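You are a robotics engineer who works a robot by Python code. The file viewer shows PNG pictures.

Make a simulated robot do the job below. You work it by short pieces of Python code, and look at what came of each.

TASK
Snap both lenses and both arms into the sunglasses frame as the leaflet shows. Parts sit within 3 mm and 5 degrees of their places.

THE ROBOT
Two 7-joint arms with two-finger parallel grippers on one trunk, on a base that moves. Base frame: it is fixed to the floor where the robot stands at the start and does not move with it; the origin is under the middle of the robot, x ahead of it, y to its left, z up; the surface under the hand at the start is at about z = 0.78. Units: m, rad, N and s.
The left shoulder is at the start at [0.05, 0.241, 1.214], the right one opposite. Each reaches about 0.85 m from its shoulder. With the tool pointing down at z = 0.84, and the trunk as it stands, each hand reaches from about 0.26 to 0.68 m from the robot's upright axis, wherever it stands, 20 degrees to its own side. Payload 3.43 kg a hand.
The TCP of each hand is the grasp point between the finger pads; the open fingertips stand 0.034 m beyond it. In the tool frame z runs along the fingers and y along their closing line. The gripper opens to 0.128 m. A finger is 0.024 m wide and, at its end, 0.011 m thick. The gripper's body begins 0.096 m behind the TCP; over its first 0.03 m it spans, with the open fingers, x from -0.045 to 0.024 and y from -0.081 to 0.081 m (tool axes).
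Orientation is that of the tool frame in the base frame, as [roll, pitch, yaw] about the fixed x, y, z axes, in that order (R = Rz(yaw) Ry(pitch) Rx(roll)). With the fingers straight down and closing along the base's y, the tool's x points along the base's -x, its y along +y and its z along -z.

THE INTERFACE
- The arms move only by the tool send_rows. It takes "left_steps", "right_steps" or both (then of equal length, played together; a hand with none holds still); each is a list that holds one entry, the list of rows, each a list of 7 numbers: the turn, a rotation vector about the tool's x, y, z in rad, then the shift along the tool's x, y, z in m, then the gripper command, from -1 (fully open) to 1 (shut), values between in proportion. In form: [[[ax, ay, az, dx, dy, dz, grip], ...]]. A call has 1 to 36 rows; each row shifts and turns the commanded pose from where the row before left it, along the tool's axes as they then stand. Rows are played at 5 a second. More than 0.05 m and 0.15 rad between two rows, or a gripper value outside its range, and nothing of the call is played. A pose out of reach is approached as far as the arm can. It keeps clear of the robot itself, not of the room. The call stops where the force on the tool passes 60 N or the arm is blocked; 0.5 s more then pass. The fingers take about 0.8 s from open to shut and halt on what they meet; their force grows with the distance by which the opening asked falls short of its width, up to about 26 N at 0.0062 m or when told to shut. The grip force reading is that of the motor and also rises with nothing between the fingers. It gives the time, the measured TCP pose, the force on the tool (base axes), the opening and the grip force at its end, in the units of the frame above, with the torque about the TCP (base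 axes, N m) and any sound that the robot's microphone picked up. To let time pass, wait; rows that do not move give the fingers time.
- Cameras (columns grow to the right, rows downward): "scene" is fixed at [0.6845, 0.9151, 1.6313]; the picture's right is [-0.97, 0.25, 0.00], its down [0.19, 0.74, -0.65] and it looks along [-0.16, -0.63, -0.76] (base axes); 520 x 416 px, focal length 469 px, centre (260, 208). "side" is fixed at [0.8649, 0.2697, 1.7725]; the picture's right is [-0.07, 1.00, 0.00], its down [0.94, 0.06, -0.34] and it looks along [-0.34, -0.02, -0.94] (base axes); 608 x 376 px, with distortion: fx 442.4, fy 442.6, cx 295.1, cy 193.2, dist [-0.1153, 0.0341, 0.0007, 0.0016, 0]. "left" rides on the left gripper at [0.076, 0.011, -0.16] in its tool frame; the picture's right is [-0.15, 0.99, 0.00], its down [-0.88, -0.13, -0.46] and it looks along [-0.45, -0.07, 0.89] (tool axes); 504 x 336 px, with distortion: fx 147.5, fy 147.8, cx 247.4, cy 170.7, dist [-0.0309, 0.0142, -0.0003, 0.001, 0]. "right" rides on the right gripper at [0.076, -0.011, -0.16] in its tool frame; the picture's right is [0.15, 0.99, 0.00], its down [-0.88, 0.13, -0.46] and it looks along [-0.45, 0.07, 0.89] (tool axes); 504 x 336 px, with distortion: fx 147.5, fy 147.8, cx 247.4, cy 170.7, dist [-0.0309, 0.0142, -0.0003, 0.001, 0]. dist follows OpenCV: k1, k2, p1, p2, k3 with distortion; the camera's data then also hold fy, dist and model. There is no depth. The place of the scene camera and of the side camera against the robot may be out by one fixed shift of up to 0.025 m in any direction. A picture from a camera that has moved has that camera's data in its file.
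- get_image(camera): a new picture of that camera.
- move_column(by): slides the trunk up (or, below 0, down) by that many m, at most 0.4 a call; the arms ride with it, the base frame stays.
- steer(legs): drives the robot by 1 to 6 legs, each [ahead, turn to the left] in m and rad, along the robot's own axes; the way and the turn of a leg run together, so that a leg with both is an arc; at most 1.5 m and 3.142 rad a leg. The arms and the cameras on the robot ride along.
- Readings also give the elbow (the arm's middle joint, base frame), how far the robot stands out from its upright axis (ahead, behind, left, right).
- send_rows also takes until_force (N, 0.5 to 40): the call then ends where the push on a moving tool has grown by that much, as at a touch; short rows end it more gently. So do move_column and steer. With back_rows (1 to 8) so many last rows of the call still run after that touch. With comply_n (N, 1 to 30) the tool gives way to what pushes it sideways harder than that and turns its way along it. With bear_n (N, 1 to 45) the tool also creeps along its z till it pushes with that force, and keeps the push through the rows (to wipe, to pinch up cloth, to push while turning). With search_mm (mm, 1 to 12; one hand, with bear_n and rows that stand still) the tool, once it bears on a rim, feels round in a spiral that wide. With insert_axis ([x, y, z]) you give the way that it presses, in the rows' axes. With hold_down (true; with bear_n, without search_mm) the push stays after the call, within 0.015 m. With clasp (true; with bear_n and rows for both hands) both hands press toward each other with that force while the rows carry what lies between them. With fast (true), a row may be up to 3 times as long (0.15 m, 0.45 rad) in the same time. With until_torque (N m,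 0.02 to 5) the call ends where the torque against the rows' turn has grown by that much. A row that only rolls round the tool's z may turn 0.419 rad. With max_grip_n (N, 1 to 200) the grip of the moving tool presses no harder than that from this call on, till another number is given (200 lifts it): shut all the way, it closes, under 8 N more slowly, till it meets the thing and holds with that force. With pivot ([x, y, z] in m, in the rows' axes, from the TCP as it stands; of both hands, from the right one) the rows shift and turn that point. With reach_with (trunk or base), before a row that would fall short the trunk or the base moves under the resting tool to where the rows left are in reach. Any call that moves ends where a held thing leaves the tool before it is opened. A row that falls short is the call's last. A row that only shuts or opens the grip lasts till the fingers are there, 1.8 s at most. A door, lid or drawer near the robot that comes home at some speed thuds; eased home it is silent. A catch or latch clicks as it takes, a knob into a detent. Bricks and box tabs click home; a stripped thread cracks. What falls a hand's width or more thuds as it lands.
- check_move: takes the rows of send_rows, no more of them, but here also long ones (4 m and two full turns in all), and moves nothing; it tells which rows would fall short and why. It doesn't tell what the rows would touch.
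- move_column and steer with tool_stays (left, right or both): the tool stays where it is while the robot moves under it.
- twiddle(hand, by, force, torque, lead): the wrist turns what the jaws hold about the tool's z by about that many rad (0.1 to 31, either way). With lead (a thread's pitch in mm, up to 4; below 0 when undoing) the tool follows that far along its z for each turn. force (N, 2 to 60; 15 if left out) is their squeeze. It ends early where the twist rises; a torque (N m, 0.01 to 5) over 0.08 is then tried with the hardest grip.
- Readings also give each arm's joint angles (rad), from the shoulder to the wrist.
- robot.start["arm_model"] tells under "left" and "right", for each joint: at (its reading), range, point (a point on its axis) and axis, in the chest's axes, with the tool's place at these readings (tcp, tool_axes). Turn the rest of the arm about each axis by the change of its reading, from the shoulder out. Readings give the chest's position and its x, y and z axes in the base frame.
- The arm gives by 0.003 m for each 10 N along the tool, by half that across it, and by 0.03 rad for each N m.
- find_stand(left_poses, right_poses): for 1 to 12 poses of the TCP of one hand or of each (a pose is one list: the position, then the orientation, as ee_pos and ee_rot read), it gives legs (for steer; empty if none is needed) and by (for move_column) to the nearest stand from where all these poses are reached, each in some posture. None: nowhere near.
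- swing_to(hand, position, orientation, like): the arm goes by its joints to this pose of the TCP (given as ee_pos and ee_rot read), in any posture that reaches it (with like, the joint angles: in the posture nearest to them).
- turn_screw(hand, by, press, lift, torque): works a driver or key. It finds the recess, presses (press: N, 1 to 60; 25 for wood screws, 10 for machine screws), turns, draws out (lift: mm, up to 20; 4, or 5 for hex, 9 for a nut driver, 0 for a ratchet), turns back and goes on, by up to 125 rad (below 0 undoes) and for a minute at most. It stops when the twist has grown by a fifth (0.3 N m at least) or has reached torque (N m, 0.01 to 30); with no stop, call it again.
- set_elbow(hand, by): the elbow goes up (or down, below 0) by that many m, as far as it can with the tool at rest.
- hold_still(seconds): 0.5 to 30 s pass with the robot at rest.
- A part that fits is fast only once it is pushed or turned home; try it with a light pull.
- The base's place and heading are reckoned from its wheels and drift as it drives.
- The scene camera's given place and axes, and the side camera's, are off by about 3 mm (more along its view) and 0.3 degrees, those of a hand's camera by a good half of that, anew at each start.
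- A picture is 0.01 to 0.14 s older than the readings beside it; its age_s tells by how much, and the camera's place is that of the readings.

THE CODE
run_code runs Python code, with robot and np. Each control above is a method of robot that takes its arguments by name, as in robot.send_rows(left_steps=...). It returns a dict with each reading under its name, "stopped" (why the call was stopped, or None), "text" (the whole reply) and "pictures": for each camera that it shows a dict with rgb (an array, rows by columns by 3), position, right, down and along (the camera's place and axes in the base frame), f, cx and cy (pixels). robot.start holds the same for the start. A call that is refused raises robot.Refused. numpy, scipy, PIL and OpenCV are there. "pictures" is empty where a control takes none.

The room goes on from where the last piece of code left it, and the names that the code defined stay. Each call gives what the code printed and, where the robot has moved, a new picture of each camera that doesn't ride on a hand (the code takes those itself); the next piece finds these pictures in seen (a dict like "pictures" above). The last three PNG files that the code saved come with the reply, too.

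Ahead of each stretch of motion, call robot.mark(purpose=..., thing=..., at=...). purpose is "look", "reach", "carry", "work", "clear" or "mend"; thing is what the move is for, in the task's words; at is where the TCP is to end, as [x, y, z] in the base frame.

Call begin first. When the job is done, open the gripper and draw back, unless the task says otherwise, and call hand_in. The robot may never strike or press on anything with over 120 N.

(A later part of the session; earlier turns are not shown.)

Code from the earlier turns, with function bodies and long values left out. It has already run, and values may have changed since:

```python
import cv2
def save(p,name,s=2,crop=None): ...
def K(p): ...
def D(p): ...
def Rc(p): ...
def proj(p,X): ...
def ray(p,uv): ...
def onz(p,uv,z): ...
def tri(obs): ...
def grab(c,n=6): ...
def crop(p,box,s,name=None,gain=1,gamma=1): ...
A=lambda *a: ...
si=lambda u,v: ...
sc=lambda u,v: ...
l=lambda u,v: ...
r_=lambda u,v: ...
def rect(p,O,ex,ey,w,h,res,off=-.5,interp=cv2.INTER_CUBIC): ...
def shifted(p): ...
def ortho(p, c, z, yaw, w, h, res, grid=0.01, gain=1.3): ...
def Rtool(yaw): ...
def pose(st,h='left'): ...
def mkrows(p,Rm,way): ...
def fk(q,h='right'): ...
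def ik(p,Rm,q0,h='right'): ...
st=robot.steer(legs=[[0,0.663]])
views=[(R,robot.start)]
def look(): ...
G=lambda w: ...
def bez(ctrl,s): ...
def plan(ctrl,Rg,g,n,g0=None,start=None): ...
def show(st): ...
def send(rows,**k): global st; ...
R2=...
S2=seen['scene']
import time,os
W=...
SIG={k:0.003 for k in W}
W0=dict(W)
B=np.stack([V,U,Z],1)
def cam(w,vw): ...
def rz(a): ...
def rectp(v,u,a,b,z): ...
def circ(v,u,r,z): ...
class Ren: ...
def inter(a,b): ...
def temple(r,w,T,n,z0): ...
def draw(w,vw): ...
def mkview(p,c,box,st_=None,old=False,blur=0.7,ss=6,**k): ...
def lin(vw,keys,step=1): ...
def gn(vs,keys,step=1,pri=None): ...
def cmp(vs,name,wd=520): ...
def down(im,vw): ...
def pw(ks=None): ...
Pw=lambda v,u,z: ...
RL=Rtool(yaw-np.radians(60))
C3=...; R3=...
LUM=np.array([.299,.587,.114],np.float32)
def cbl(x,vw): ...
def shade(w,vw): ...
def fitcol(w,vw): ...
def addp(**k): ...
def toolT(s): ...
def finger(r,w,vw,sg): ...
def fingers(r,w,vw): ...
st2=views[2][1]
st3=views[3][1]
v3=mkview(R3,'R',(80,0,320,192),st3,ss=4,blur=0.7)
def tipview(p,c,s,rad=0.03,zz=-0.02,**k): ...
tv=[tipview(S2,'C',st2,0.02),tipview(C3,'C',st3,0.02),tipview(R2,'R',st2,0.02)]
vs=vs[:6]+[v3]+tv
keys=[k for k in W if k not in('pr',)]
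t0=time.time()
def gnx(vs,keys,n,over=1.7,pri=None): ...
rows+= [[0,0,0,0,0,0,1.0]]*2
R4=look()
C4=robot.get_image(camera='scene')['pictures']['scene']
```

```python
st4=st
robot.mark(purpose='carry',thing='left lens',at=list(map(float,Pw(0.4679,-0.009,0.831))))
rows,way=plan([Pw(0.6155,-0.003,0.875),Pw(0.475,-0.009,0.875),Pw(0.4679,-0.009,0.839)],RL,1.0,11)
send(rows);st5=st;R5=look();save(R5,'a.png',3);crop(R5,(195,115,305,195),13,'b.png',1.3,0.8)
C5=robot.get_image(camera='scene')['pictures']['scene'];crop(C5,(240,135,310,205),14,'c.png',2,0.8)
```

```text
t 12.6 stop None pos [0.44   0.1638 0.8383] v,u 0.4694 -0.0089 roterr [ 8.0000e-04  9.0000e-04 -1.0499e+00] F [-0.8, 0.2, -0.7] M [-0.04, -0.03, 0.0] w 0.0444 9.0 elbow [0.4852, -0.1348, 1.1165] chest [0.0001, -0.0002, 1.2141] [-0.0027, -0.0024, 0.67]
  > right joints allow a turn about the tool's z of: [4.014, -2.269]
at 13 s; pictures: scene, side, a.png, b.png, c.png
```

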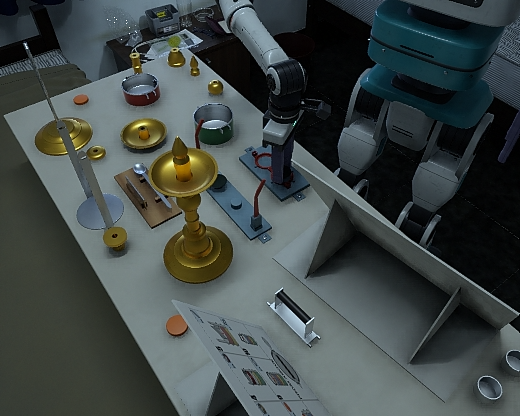

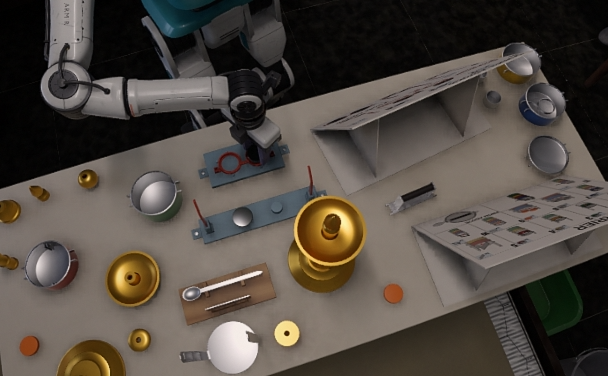

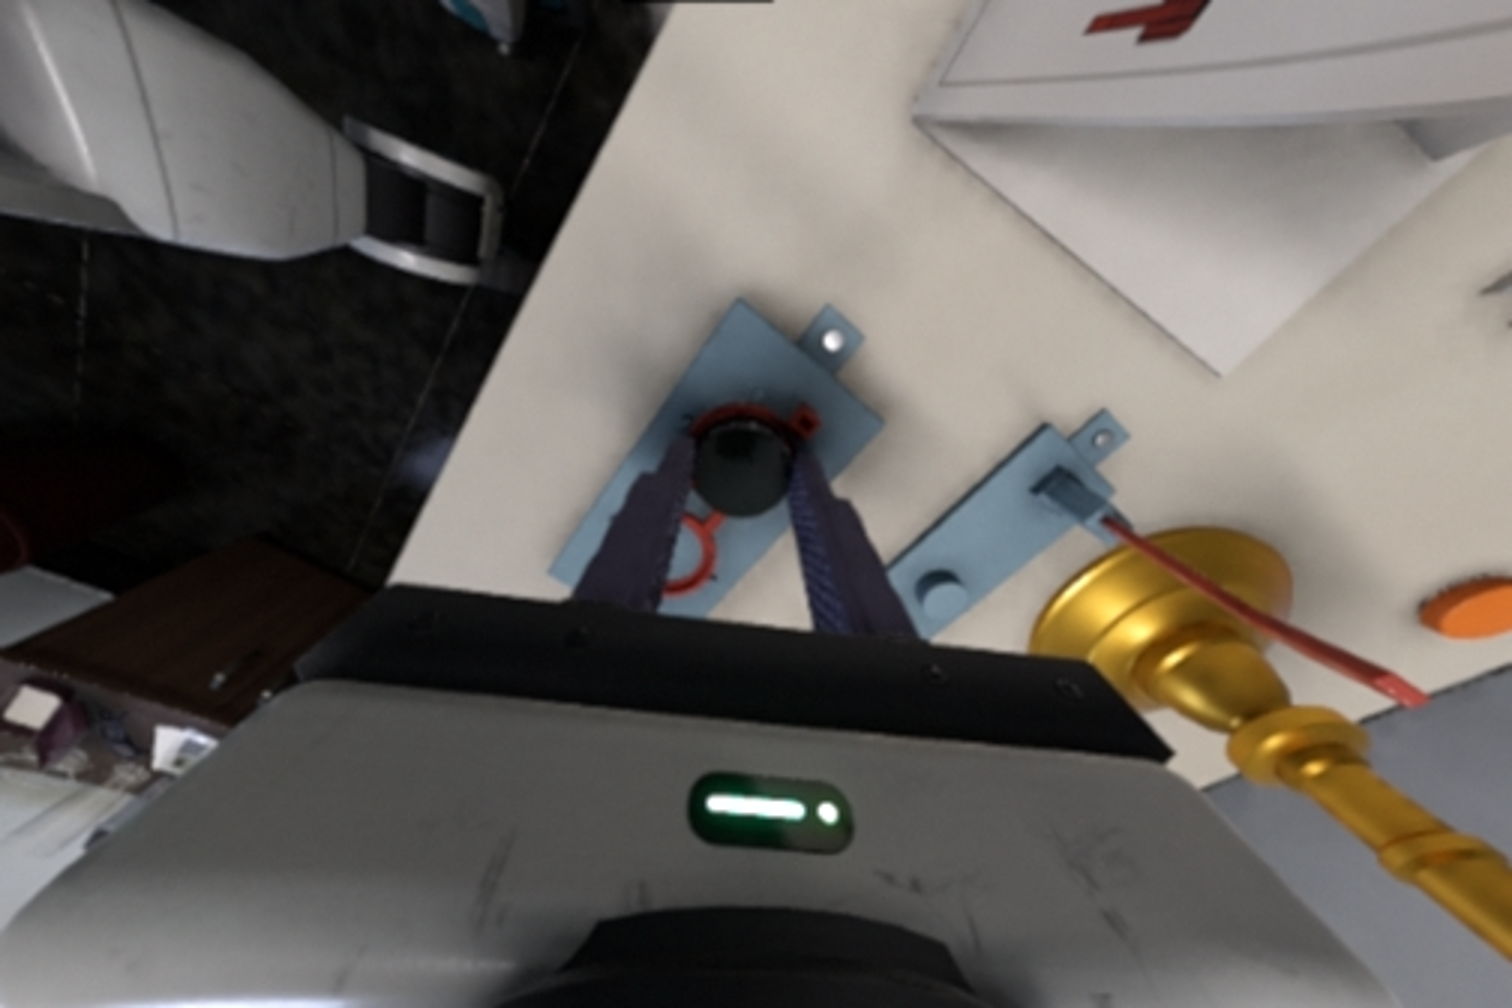

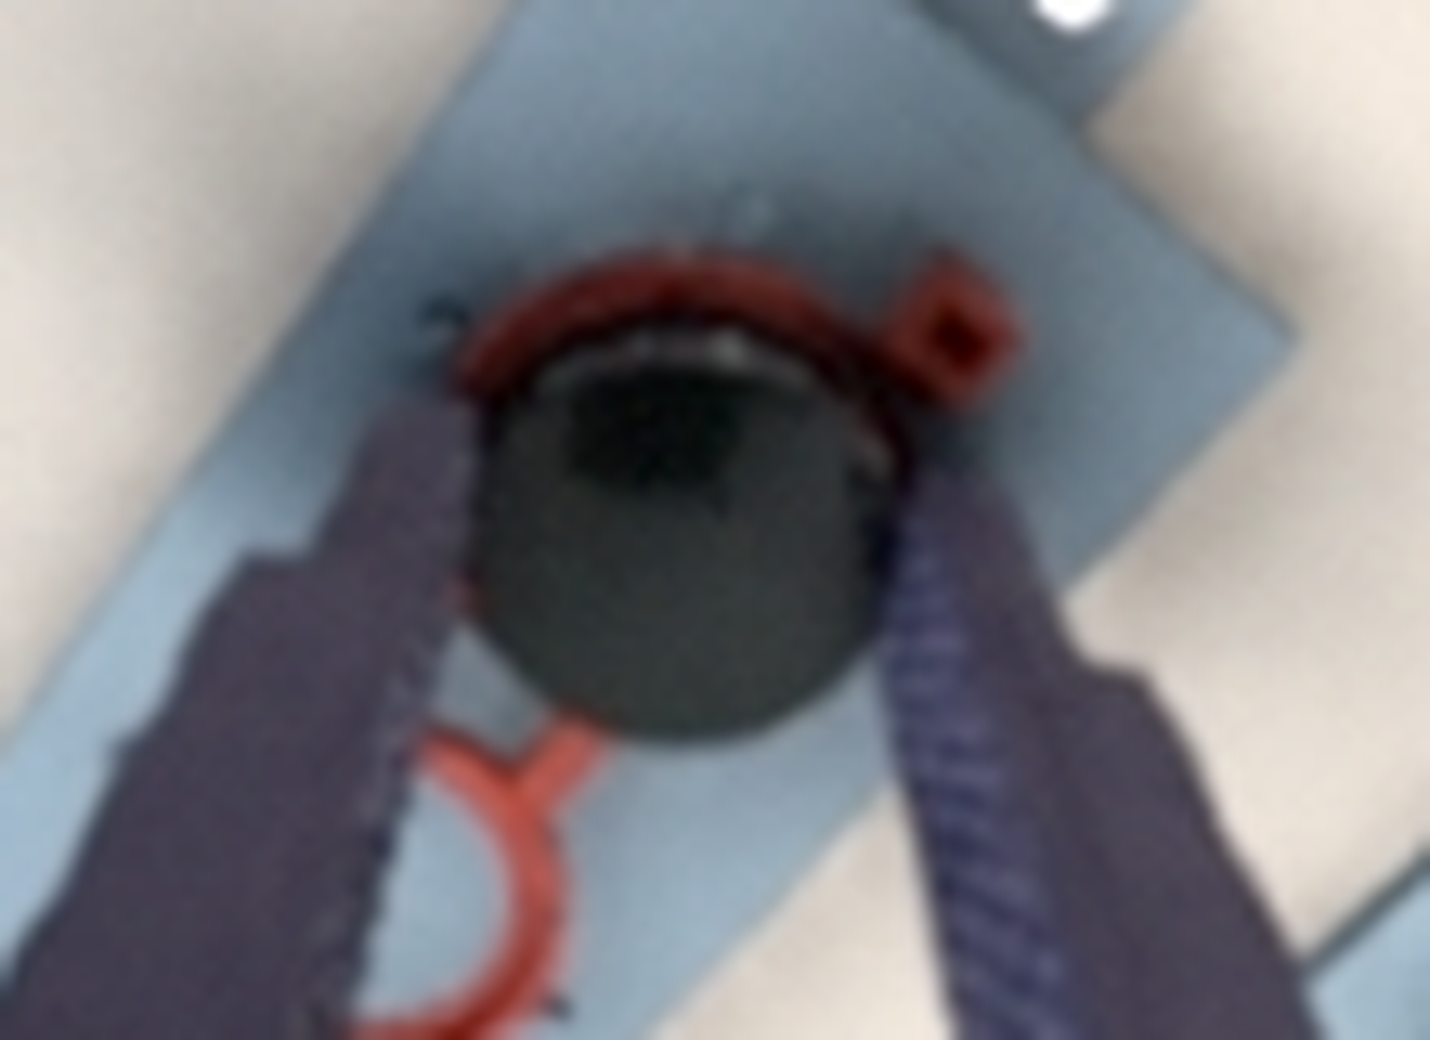

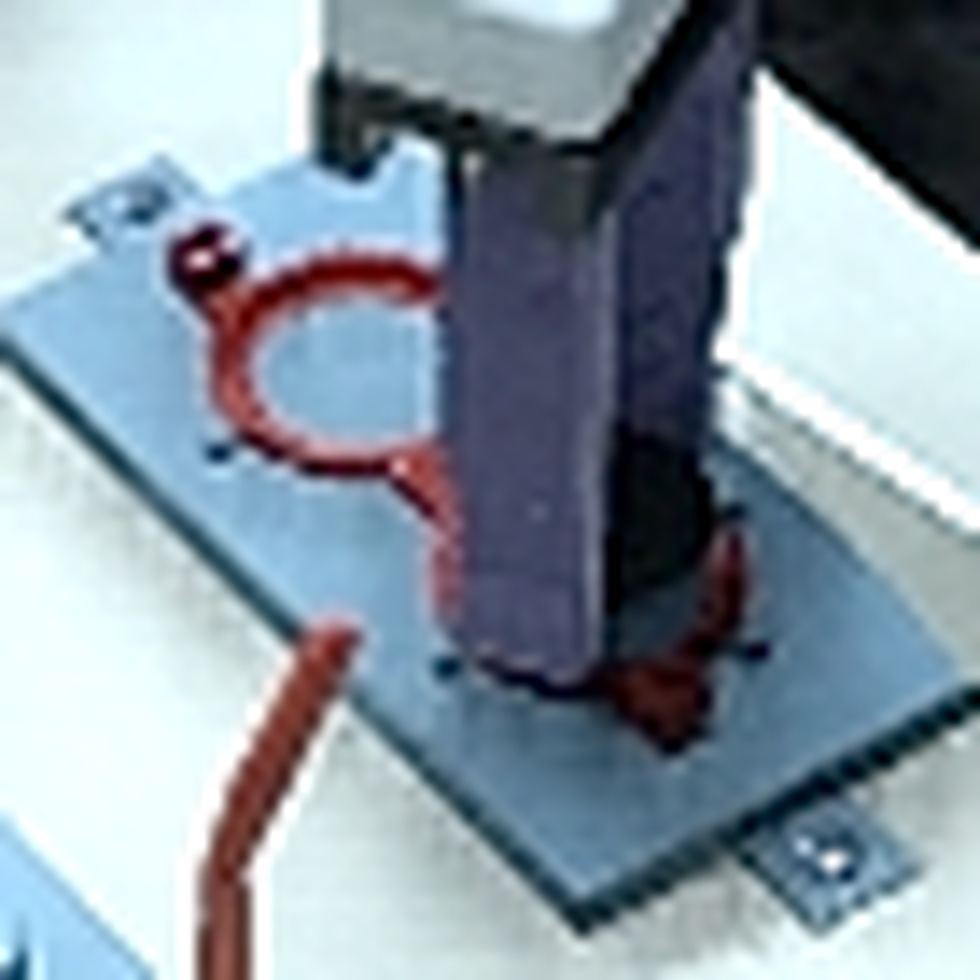

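```python
W['pr']=0.0125;W['lt']=0.003;W['gi']=0.0005;W['gz']=0.0345;W['gT']=0.015;W['gs']=0.005;W['gc']=0.002
Wg=dict(W)
addp(kx=(0.0006,0.002),ky=(0.,0.002),kz=(-0.0303,0.001))
def heldlens(r,w,vw):
    T=toolT(vw['st'])
    if vw['c']=='C':finger(r,w,vw,-1)
    c=lambda rr,dz:T(circ(w['kx'],w['ky'],rr,w['kz']+dz))
    r.prism(c(w['lr'],-w['lt']/2),c(w['lr'],w['lt']/2),'lensH',grp=6,top=False);r.fan(r.px(c(w['lr'],w['lt']/2)),'lensHs',8);r.fan(r.px(c(0.014,0)),'lensHc',4)
    if vw['c']=='R':finger(r,w,vw,-1)
    finger(r,w,vw,1)
def ringc(sg):return rz(W['fy'])@A(0,sg*W['fs'],0)+A(W['fv'],W['fu'],0.797)
a=tipview(R5,'R',st5,0.045,-0.03,lens=(1,));a['extra']=heldlens
b=mkview(R5,'R',(175,92,300,196),st5,lens=(1,),extra=heldlens)
c=tipview(C5,'C',st5,0.045,-0.02,lens=(1,));c['extra']=heldlens
for vv,ks in (([a,b],['kx','ky','fv','fu','jv','ju']),([c],['fv','fu','kz','jv','ju'])):
    sd=gnx(vv,ks,6,pri=dict(W));pw(ks);print('ring',ringc(1),'lens',toolT(st5)(A(W['kx'],W['ky'],W['kz'])))
cmp([a,b,c],'a.png')
```

```text
res [5.16, 5.96]
res [4.45, 4.55]
res [4.29, 3.96]
res [4.13, 3.79]
res [4.06, 3.73]
res [4.14, 3.71]
kx -0.9(0.1), ky -0.4(0.1), fv 467.7(0.1), fu -42.1(0.1), jv 466.9(0.1), ju -41.0(0.1)
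ring [ 0.46750553 -0.008358    0.797     ] lens [ 0.46860126 -0.00825095  0.80800072]
res [5.7]
res [5.12]
res [5.01]
res [4.78]
res [4.67]
res [4.68]
fv 467.4(0.1), fu -43.7(0.1), kz -29.7(0.5), jv 468.5(0.2), ju -38.0(0.6)
ring [ 0.46719886 -0.009955    0.797     ] lens [ 0.46860125 -0.00825169  0.80864069]
at 13 s; pictures: a.png
```

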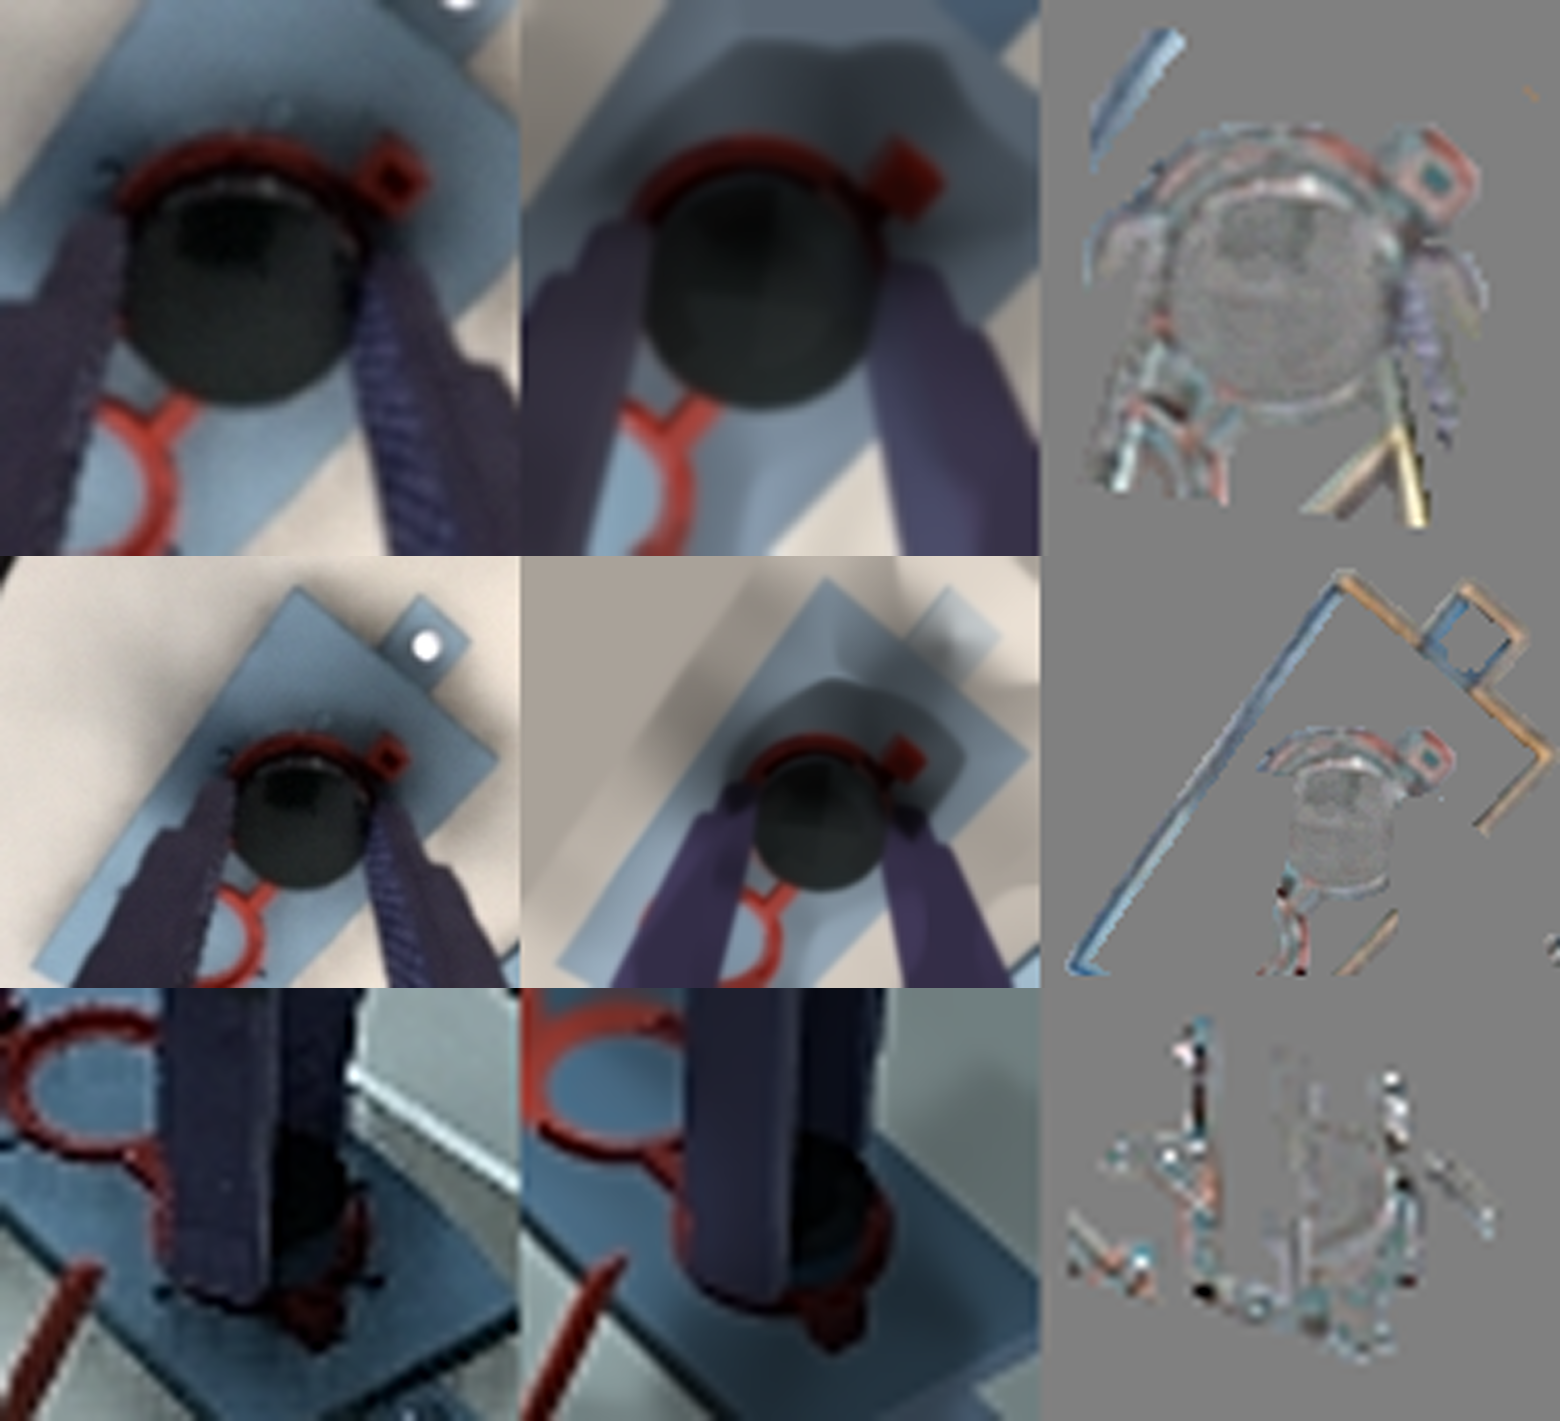

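```python
W.update(jv=0.4669,ju=-0.041,fv=0.4677,fu=-0.0421,kz=-0.030)
def cur():return B.T@pose(st,'right')[0]
rows,way=plan([B@(cur()+A(-0.001,-0.0003,-0.003)),B@(cur()+A(-0.001,-0.0003,-0.0068))],pose(st,'right')[1],1.0,5)
send(rows,until_force=3);st6=st;R6=look();crop(R6,(195,115,305,195),13,'b.png',1.3,0.8)
a=tipview(R6,'R',st6,0.045,-0.03,lens=(1,));a['extra']=heldlens
b=mkview(R6,'R',(175,92,300,196),st6,lens=(1,),extra=heldlens)
ks=['kx','ky','fv','fu','jv','ju']
sd=gnx([a,b],ks,6,pri=dict(W));pw(ks);print('ring',ringc(1),'lens',toolT(st6)(A(W['kx'],W['ky'],W['kz'])))
cmp([a,b],'a.png')
```

```text
t 13.8 stop None pos [0.4386 0.1633 0.8332] v,u 0.4679 -0.0088 roterr [ 8.0000e-04  9.0000e-04 -1.0499e+00] F [-0.6, 1.1, -0.2] M [0.01, 0.03, 0.03] w 0.0444 9.7 elbow [0.4825, -0.1303, 1.114] chest [0.0002, -0.0002, 1.2141] [-0.0027, -0.0024, 0.67]
  > right joints allow a turn about the tool's z of: [4.189, -2.269]
res [4.5, 5.11]
res [4.22, 4.48]
res [3.99, 4.08]
res [3.88, 3.74]
res [3.83, 3.7]
res [3.78, 3.65]
kx 0.4(0.1), ky -0.2(0.1), fv 469.0(0.0), fu -42.4(0.0), jv 468.9(0.0), ju -41.5(0.1)
ring [ 0.46884128 -0.00859865  0.797     ] lens [ 0.46799315 -0.00925261  0.80319951]
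at 14 s; pictures: scene, side, b.png, a.png
```

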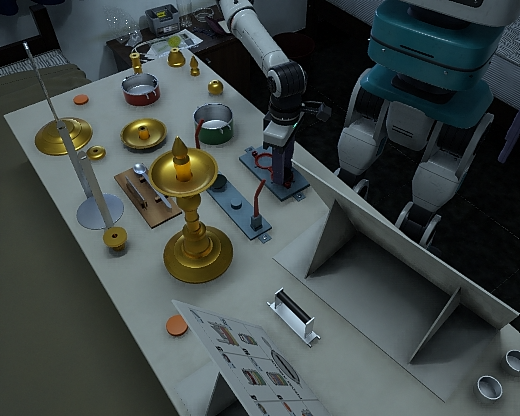

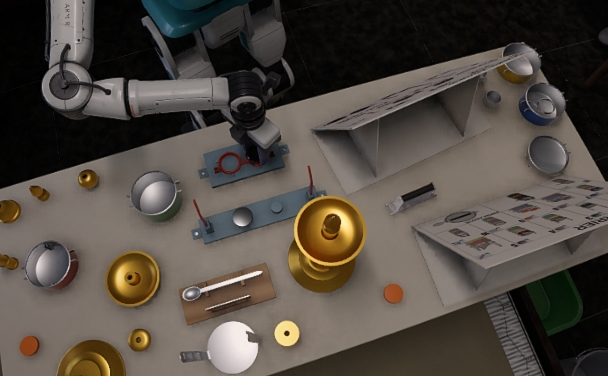

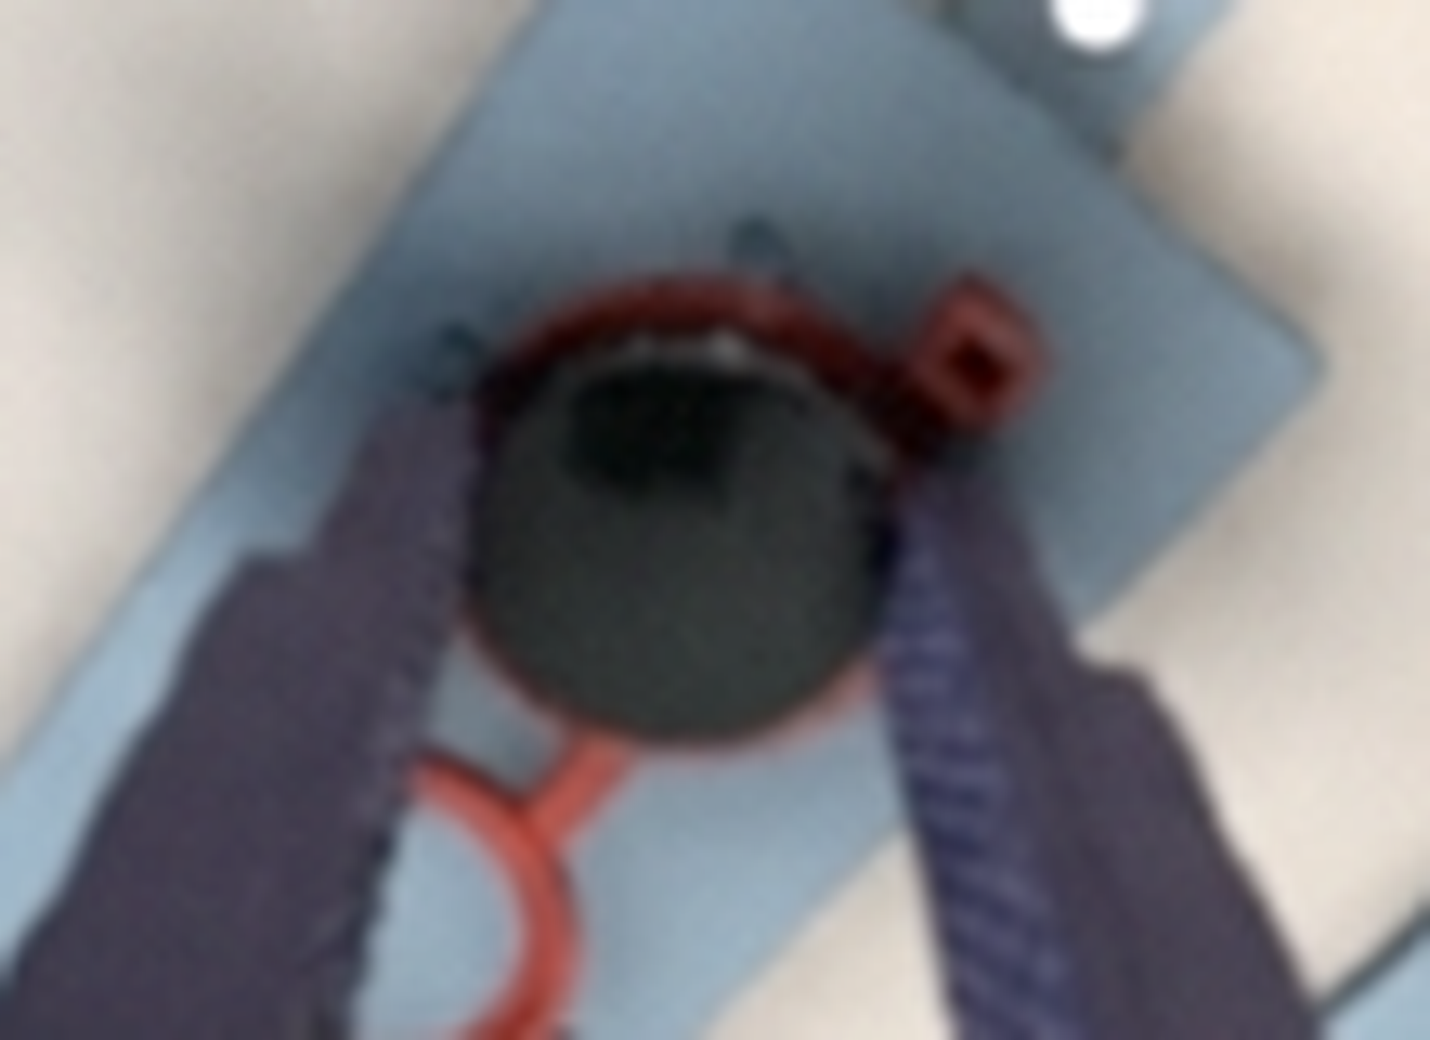

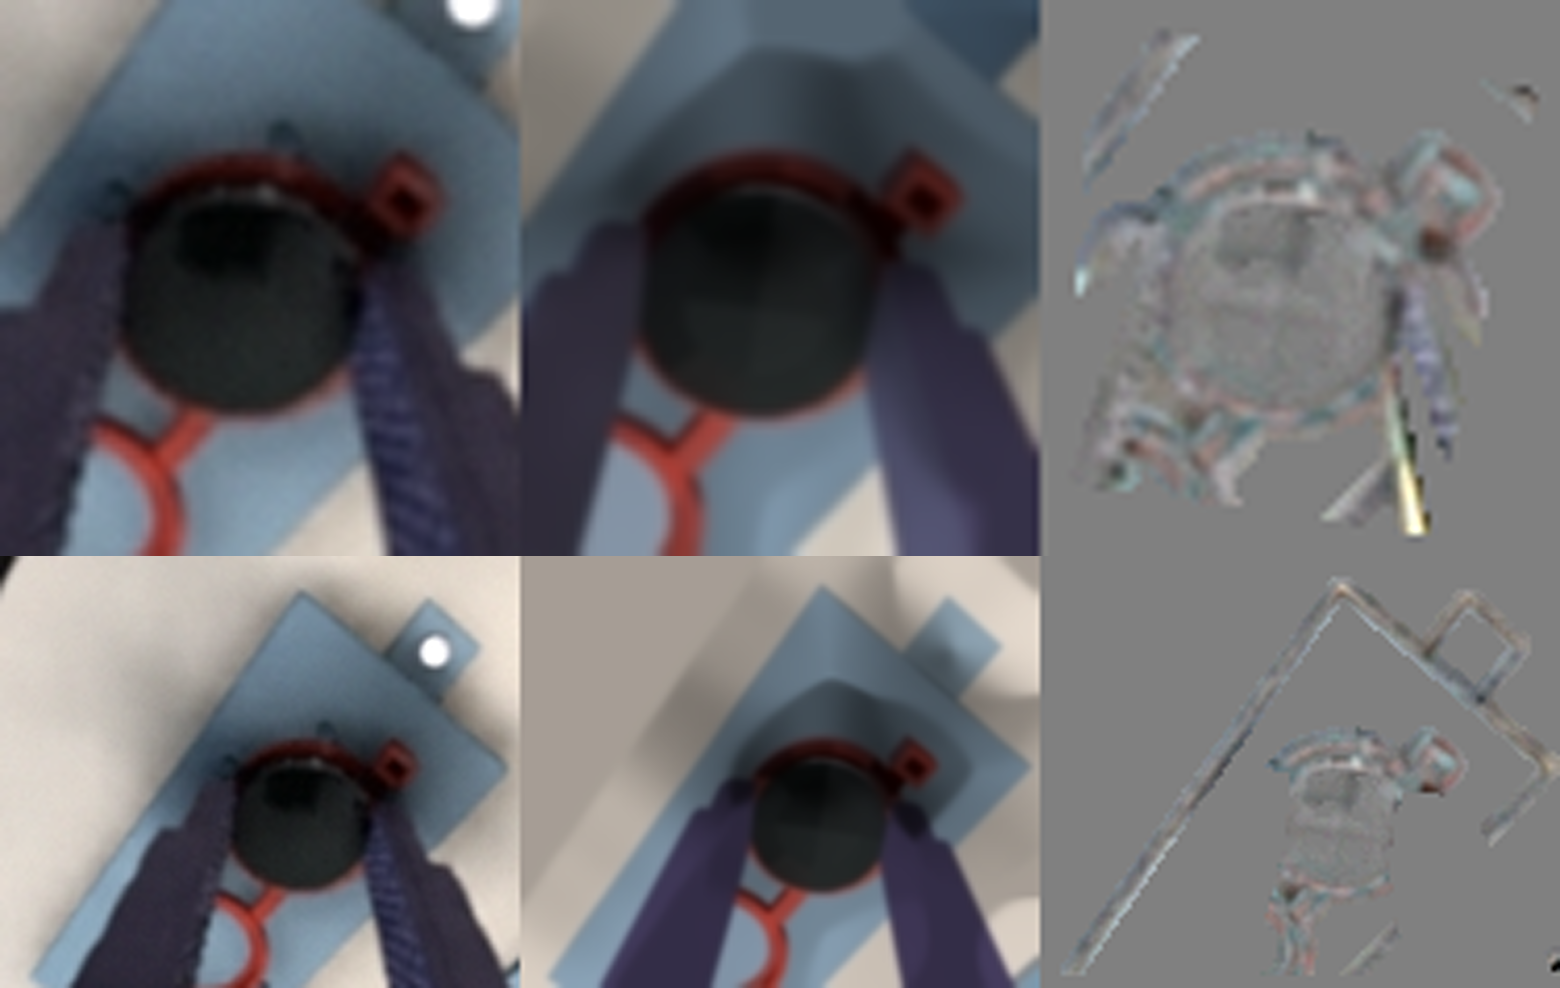

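```python
for p,s in views[2:]:
    P_,Rm=pose(s,'right');print(Rm.T@(p['position']-P_))
rows,way=plan([B@(cur()+A(0.0007,0.0003,-0.0005)),B@(cur()+A(0.0007,0.0003,-0.003))],pose(st,'right')[1],1.0,4)
send(rows,until_force=2);st7=st;R7=look();crop(R7,(195,115,305,195),13,'b.png',1.3,0.8)
a=tipview(R7,'R',st7,0.045,-0.03,lens=(1,));a['extra']=heldlens
b=mkview(R7,'R',(175,92,300,196),st7,lens=(1,),extra=heldlens)
ks=['kx','ky','fv','fu','jv','ju']
sd=gnx([a,b],ks,6,pri=dict(W));pw(ks);print('ring',ringc(1),'lens',toolT(st7)(A(W['kx'],W['ky'],W['kz'])))
```

```text
[ 0.075384   -0.0116812  -0.15906836]
[ 0.07536155 -0.00977387 -0.1584976 ]
[ 0.07588314 -0.01000036 -0.15841718]
[ 0.07748288 -0.01129467 -0.15952932]
[ 0.07565499 -0.01021764 -0.15903051]
t 15.0 stop stopped in row 3 (right hand): the force on the tool changed by as much as was asked; the commanded pose now lies on the row's line, as far along as the tool got pos [0.4391 0.1648 0.8328] v,u 0.4689 -0.0076 roterr [ 8.0000e-04  9.0000e-04 -1.0499e+00] F [1.3, -0.3, 0.3] M [0.05, 0.0, 0.03] w 0.0444 9.3 elbow [0.482, -0.1282, 1.1165] chest [0.0001, -0.0002, 1.2141] [-0.0027, -0.0024, 0.67]
  > right joints allow a turn about the tool's z of: [4.189, -2.269]
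  > stopped in row 3 (right hand): the force on the tool changed by as much as was asked; the commanded pose now lies on the row's line, as far along as the tool got
res [4.44, 4.27]
res [4.24, 3.8]
res [4.12, 3.69]
res [4.09, 3.55]
res [4.05, 3.59]
res [4.02, 3.58]
kx 0.0(0.1), ky -0.8(0.1), fv 468.4(0.0), fu -41.6(0.0), jv 468.2(0.0), ju -41.4(0.1)
ring [ 0.46825669 -0.00787516  0.797     ] lens [ 0.46824337 -0.00800766  0.80279954]
at 15 s; pictures: scene, side, b.png
```

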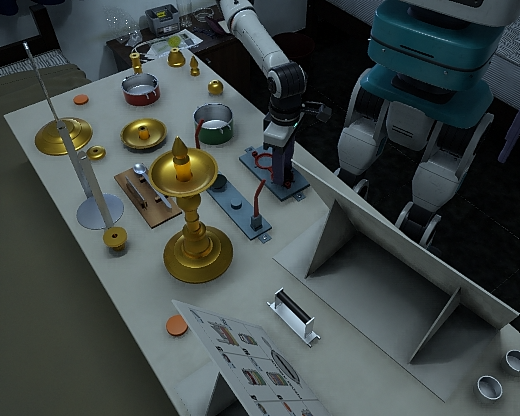

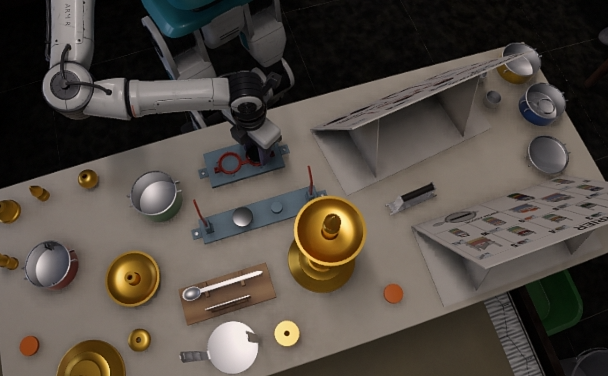

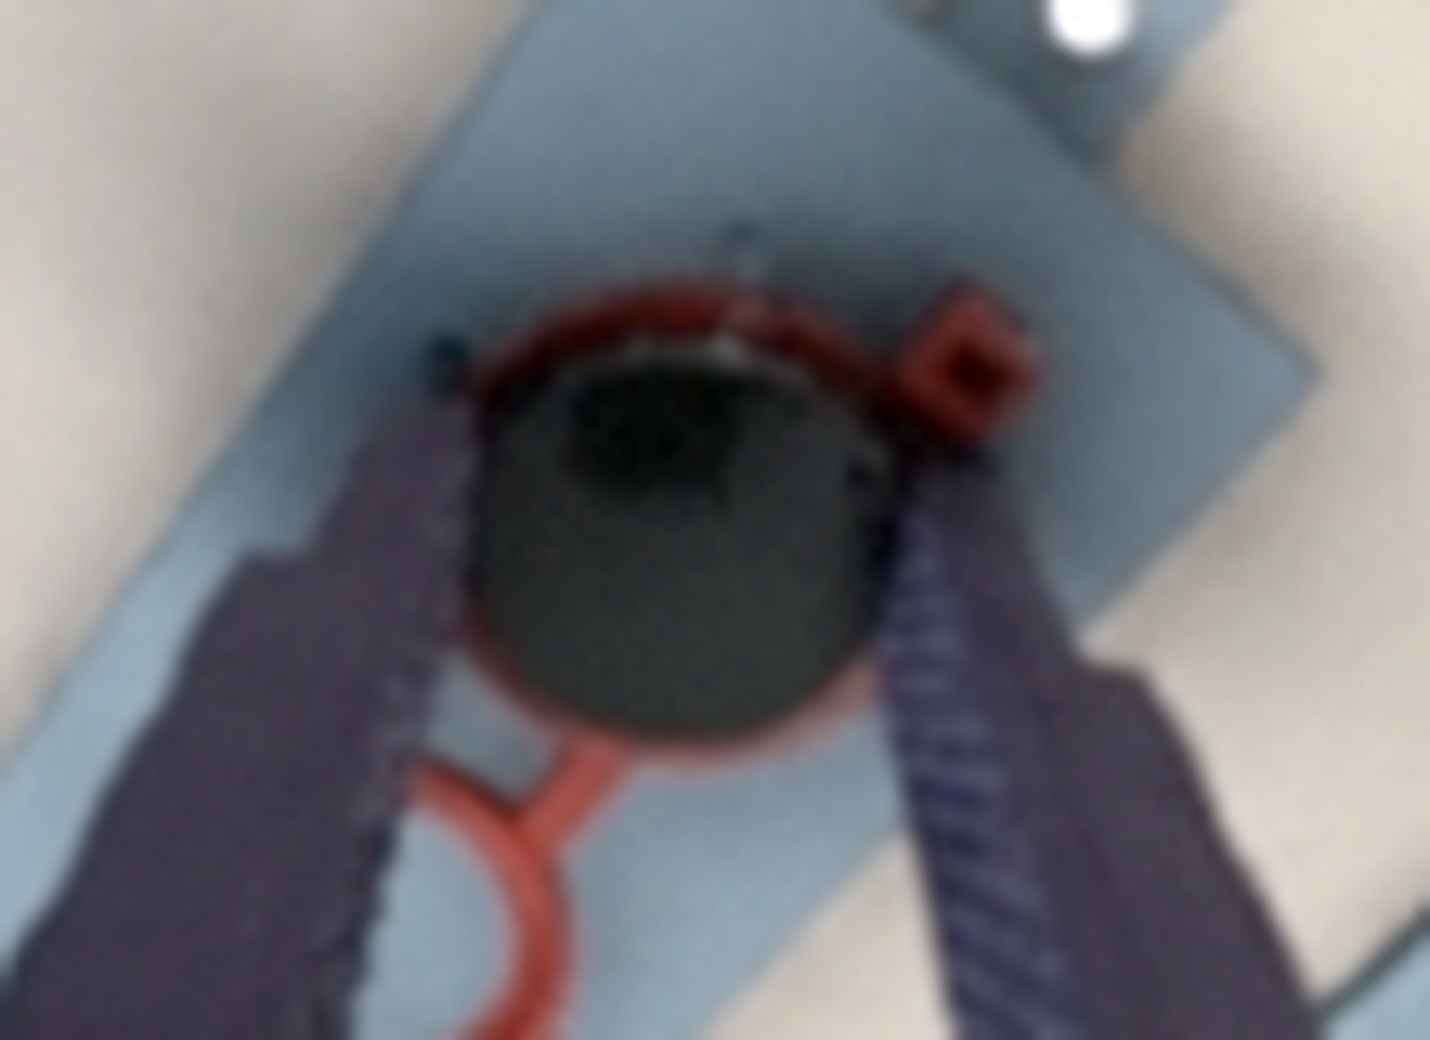

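```python
robot.mark(purpose='carry',thing='left lens',at=list(map(float,Pw(0.4685,-0.008,0.84))))
g=G(0.053)
rows=[[0,0,0,0,0,0,g],[0,0,0,0,0,0,g],[0,0,0,0,0,-0.004,g],[0,0,0,0,0,-0.005,g]]
send(rows);st8=st;R8=look();crop(R8,(195,115,305,195),13,'b.png',1.3,0.8)
C8=robot.get_image(camera='scene')['pictures']['scene'];crop(C8,(240,135,310,205),14,'c.png',2,0.8)
```

```text
t 16.7 stop None pos [0.4385 0.1629 0.8398] v,u 0.4677 -0.0092 roterr [ 1.8000e-03  8.0000e-04 -1.0499e+00] F [0.5, -0.6, 0.0] M [-0.04, 0.0, 0.02] w 0.0546 0.0 elbow [0.4832, -0.1296, 1.1185] chest [0.0001, -0.0002, 1.2141] [-0.0027, -0.0024, 0.67]
  > right joints allow a turn about the tool's z of: [4.014, -2.269]
at 17 s; pictures: scene, side, b.png, c.png
```

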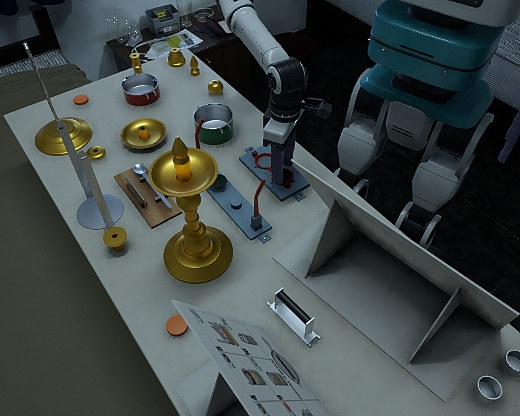

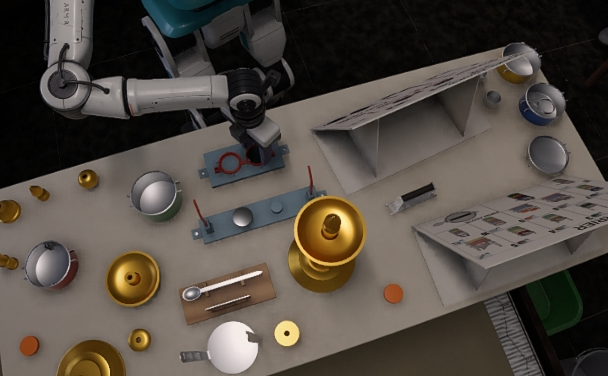

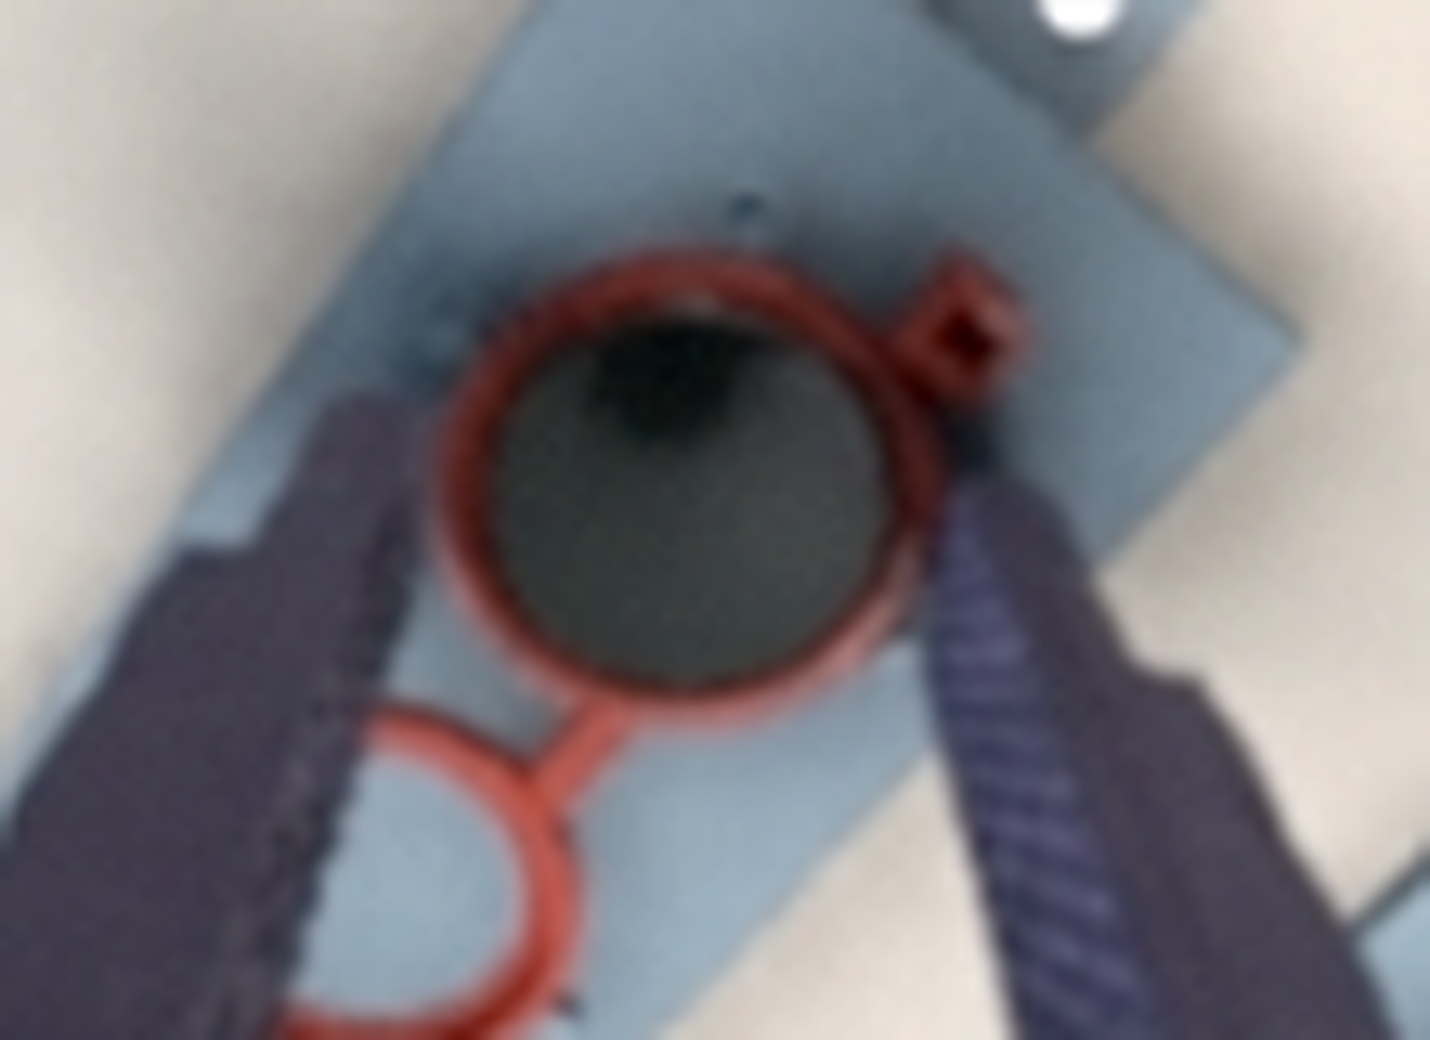

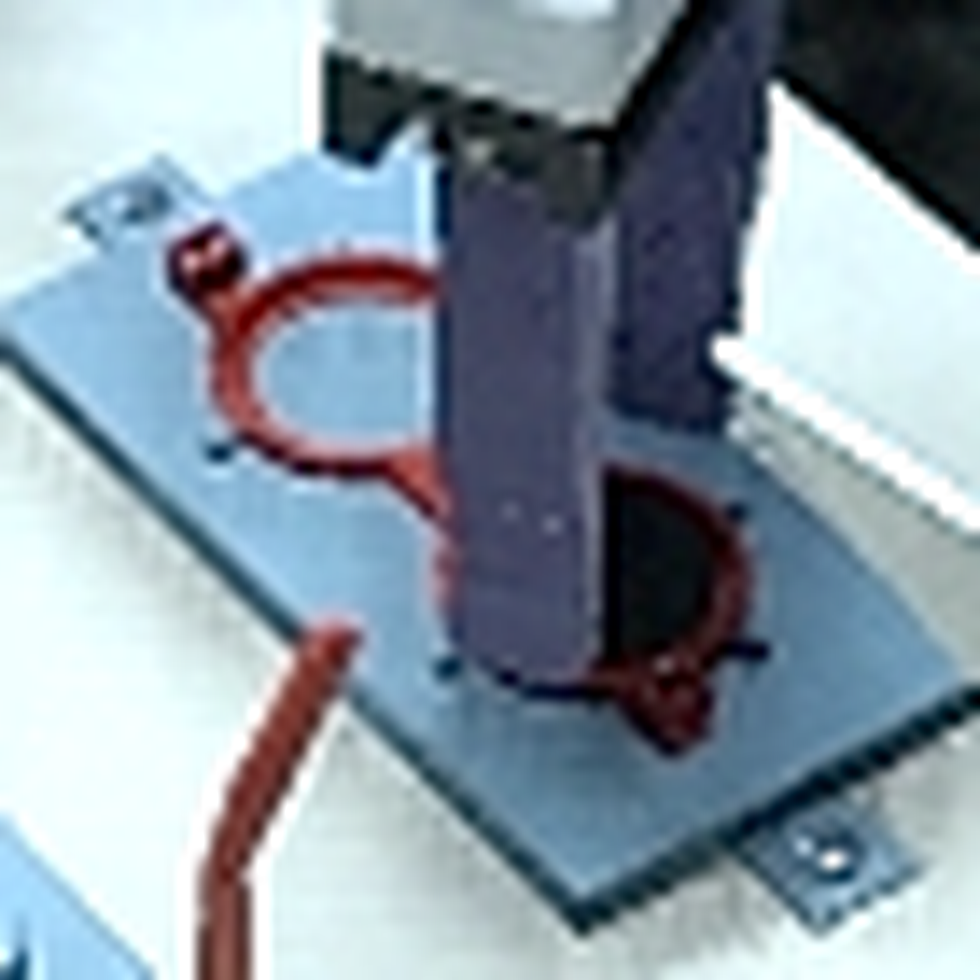

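```python
robot.mark(purpose='work',thing='left lens',at=list(map(float,Pw(0.4685,-0.008,0.831))))
g=G(0.004)
rows=[[0,0,0,0,0,0,g]]+[[0,0,0,0,0,0.003,g]]*2+[[0,0,0,0,0,0.0012,g]]*12
send(rows,until_force=18);print(st['text'])
```

```text
t 22.5 stop stopped in row 15 (right hand): the force on the tool changed by as much as was asked; the commanded pose now lies on the row's line, as far along as the tool got pos [0.4399 0.1635 0.8306] v,u 0.4692 -0.0091 roterr [ 0.0015 -0.0013 -1.0499] F [0.7, 0.4, 3.3] M [-0.04, -0.03, 0.02] w 0.0054 0.0 elbow [0.4822, -0.1314, 1.1169] chest [-0.0001, -0.0003, 1.214] [-0.0027, -0.0023, 0.67]
  > right joints allow a turn about the tool's z of: [4.189, -2.269]
  > heard: snap
  > stopped in row 15 (right hand): the force on the tool changed by as much as was asked; the commanded pose now lies on the row's line, as far along as the tool got
clock: 22.5
left_ee_pos: [0.1186, 0.5365, 1.1156]
left_ee_rot: [3.141, -0.001, -2.467]
left_ft_force: [0.3, -0.3, 0.9]
left_moment: [0.0, 0.02, -0.01]
left_gripper_width: 0.1279
left_gripper_force: 0.0
left_joint angles: [-0.501, 2.229, 0.585, 1.78, 2.124, -1.442, 0.522]
left_elbow: [-0.1738, 0.4749, 1.3796]
right_ee_pos: [0.4399, 0.1635, 0.8306]
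right_ee_rot: [3.14, 0.001, 2.467]
right_ft_force: [0.7, 0.4, 3.3]
right_moment: [-0.04, -0.03, 0.02]
right_gripper_width: 0.0054
right_gripper_force: 0.0
right_joint angles: [1.19, 0.613, -1.536, 1.702, -1.906, 1.428, -0.688]
right_elbow: [0.4822, -0.1314, 1.1169]
right joints allow a turn about the tool's z of: [4.189, -2.269]
trunk travel left (down, up): [-0.385, 0.016]
robot x, y, heading: [-0.0027, -0.0023, 0.67]
stands out: [0.514, 0.28, 0.554, 0.464]
chest position: [-0.0001, -0.0003, 1.214]
chest axes: [[0.782, 0.6233, 0.0002], [-0.6233, 0.782, 0.0], [-0.0002, -0.0001, 1.0]]
heard: snap
stopped in row 15 (right hand): the force on the tool changed by as much as was asked; the commanded pose now lies on the row's line, as far along as the tool got
at 22 s; pictures: scene, side
```

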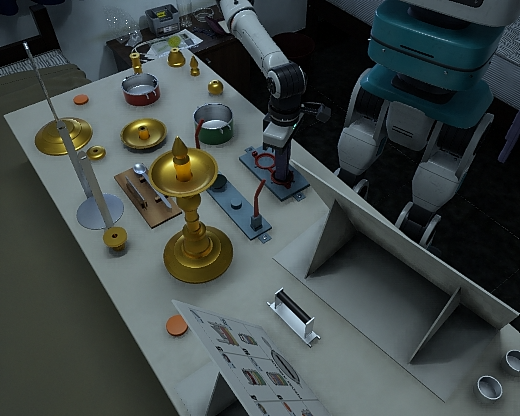

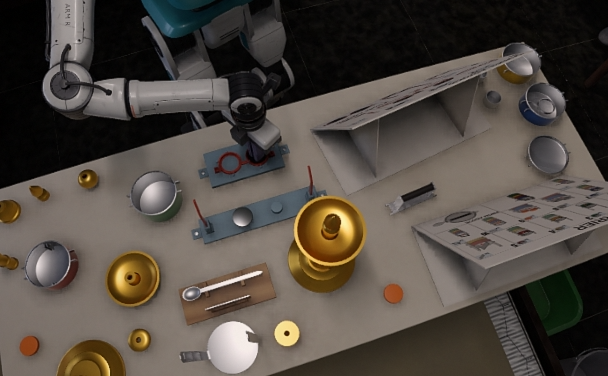

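```python
tgt=Pw(0.6088,-0.0820,0.8325)
robot.mark(purpose='reach',thing='right lens',at=list(map(float,tgt)))
rows,way=plan([Pw(0.4685,-0.0087,0.89),Pw(0.6088,-0.082,0.89),tgt],RL,G(0.066),12,g0=G(0.004),start=(Pw(0.4687,-0.0088,0.8297),RL))
for i,w_ in enumerate([0.004,0.004,0.025,0.045,0.066]+[0.066]*7):rows[i][6]=G(w_)
send(rows);st9=st;R9=look();save(R9,'a.png',3);crop(R9,(195,115,305,195),10,'b.png',1.3,0.8)
W.update({k:Wg[k] for k in ('jv','ju','fv','fu')})
a=tipview(R9,'R',st9,0.04,-0.03,lens=(1,))
b=mkview(R9,'R',(205,40,340,196),st9,lens=(1,))
ks=['l1v','l1u','tv','tu']
sd=gnx([a,b],ks,6,pri=dict(W));pw(ks)
CT=A(0.076,-0.0106,-0.1589)
def camtcp(p):return B.T@(p['position']-pose(st,'right')[1]@CT)
print(camtcp(R9),cur())
```

```text
t 25.4 stop None pos [0.5961 0.1458 0.8339] v,u 0.6081 -0.0829 roterr [ 0.0042  0.0026 -1.0469] F [0.3, 0.3, 0.7] M [-0.01, 0.0, 0.0] w 0.0666 0.1 elbow [0.4871, -0.1307, 1.1307] chest [0.0001, -0.0002, 1.2141] [-0.0027, -0.0024, 0.67]
  > right joints allow a turn about the tool's z of: [4.189, -1.745]
res [4.65, 4.64]
res [4.5, 4.2]
res [4.47, 4.24]
res [4.41, 4.2]
res [4.38, 4.21]
res [4.36, 4.3]
l1v 608.6(0.1), l1u -82.0(0.1), tv 608.2(0.0), tu -43.9(0.1)
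[ 0.607261   -0.08206829  0.83301182] [ 0.60805114 -0.08286528  0.8339    ]
at 25 s; pictures: scene, side, a.png, b.png
```

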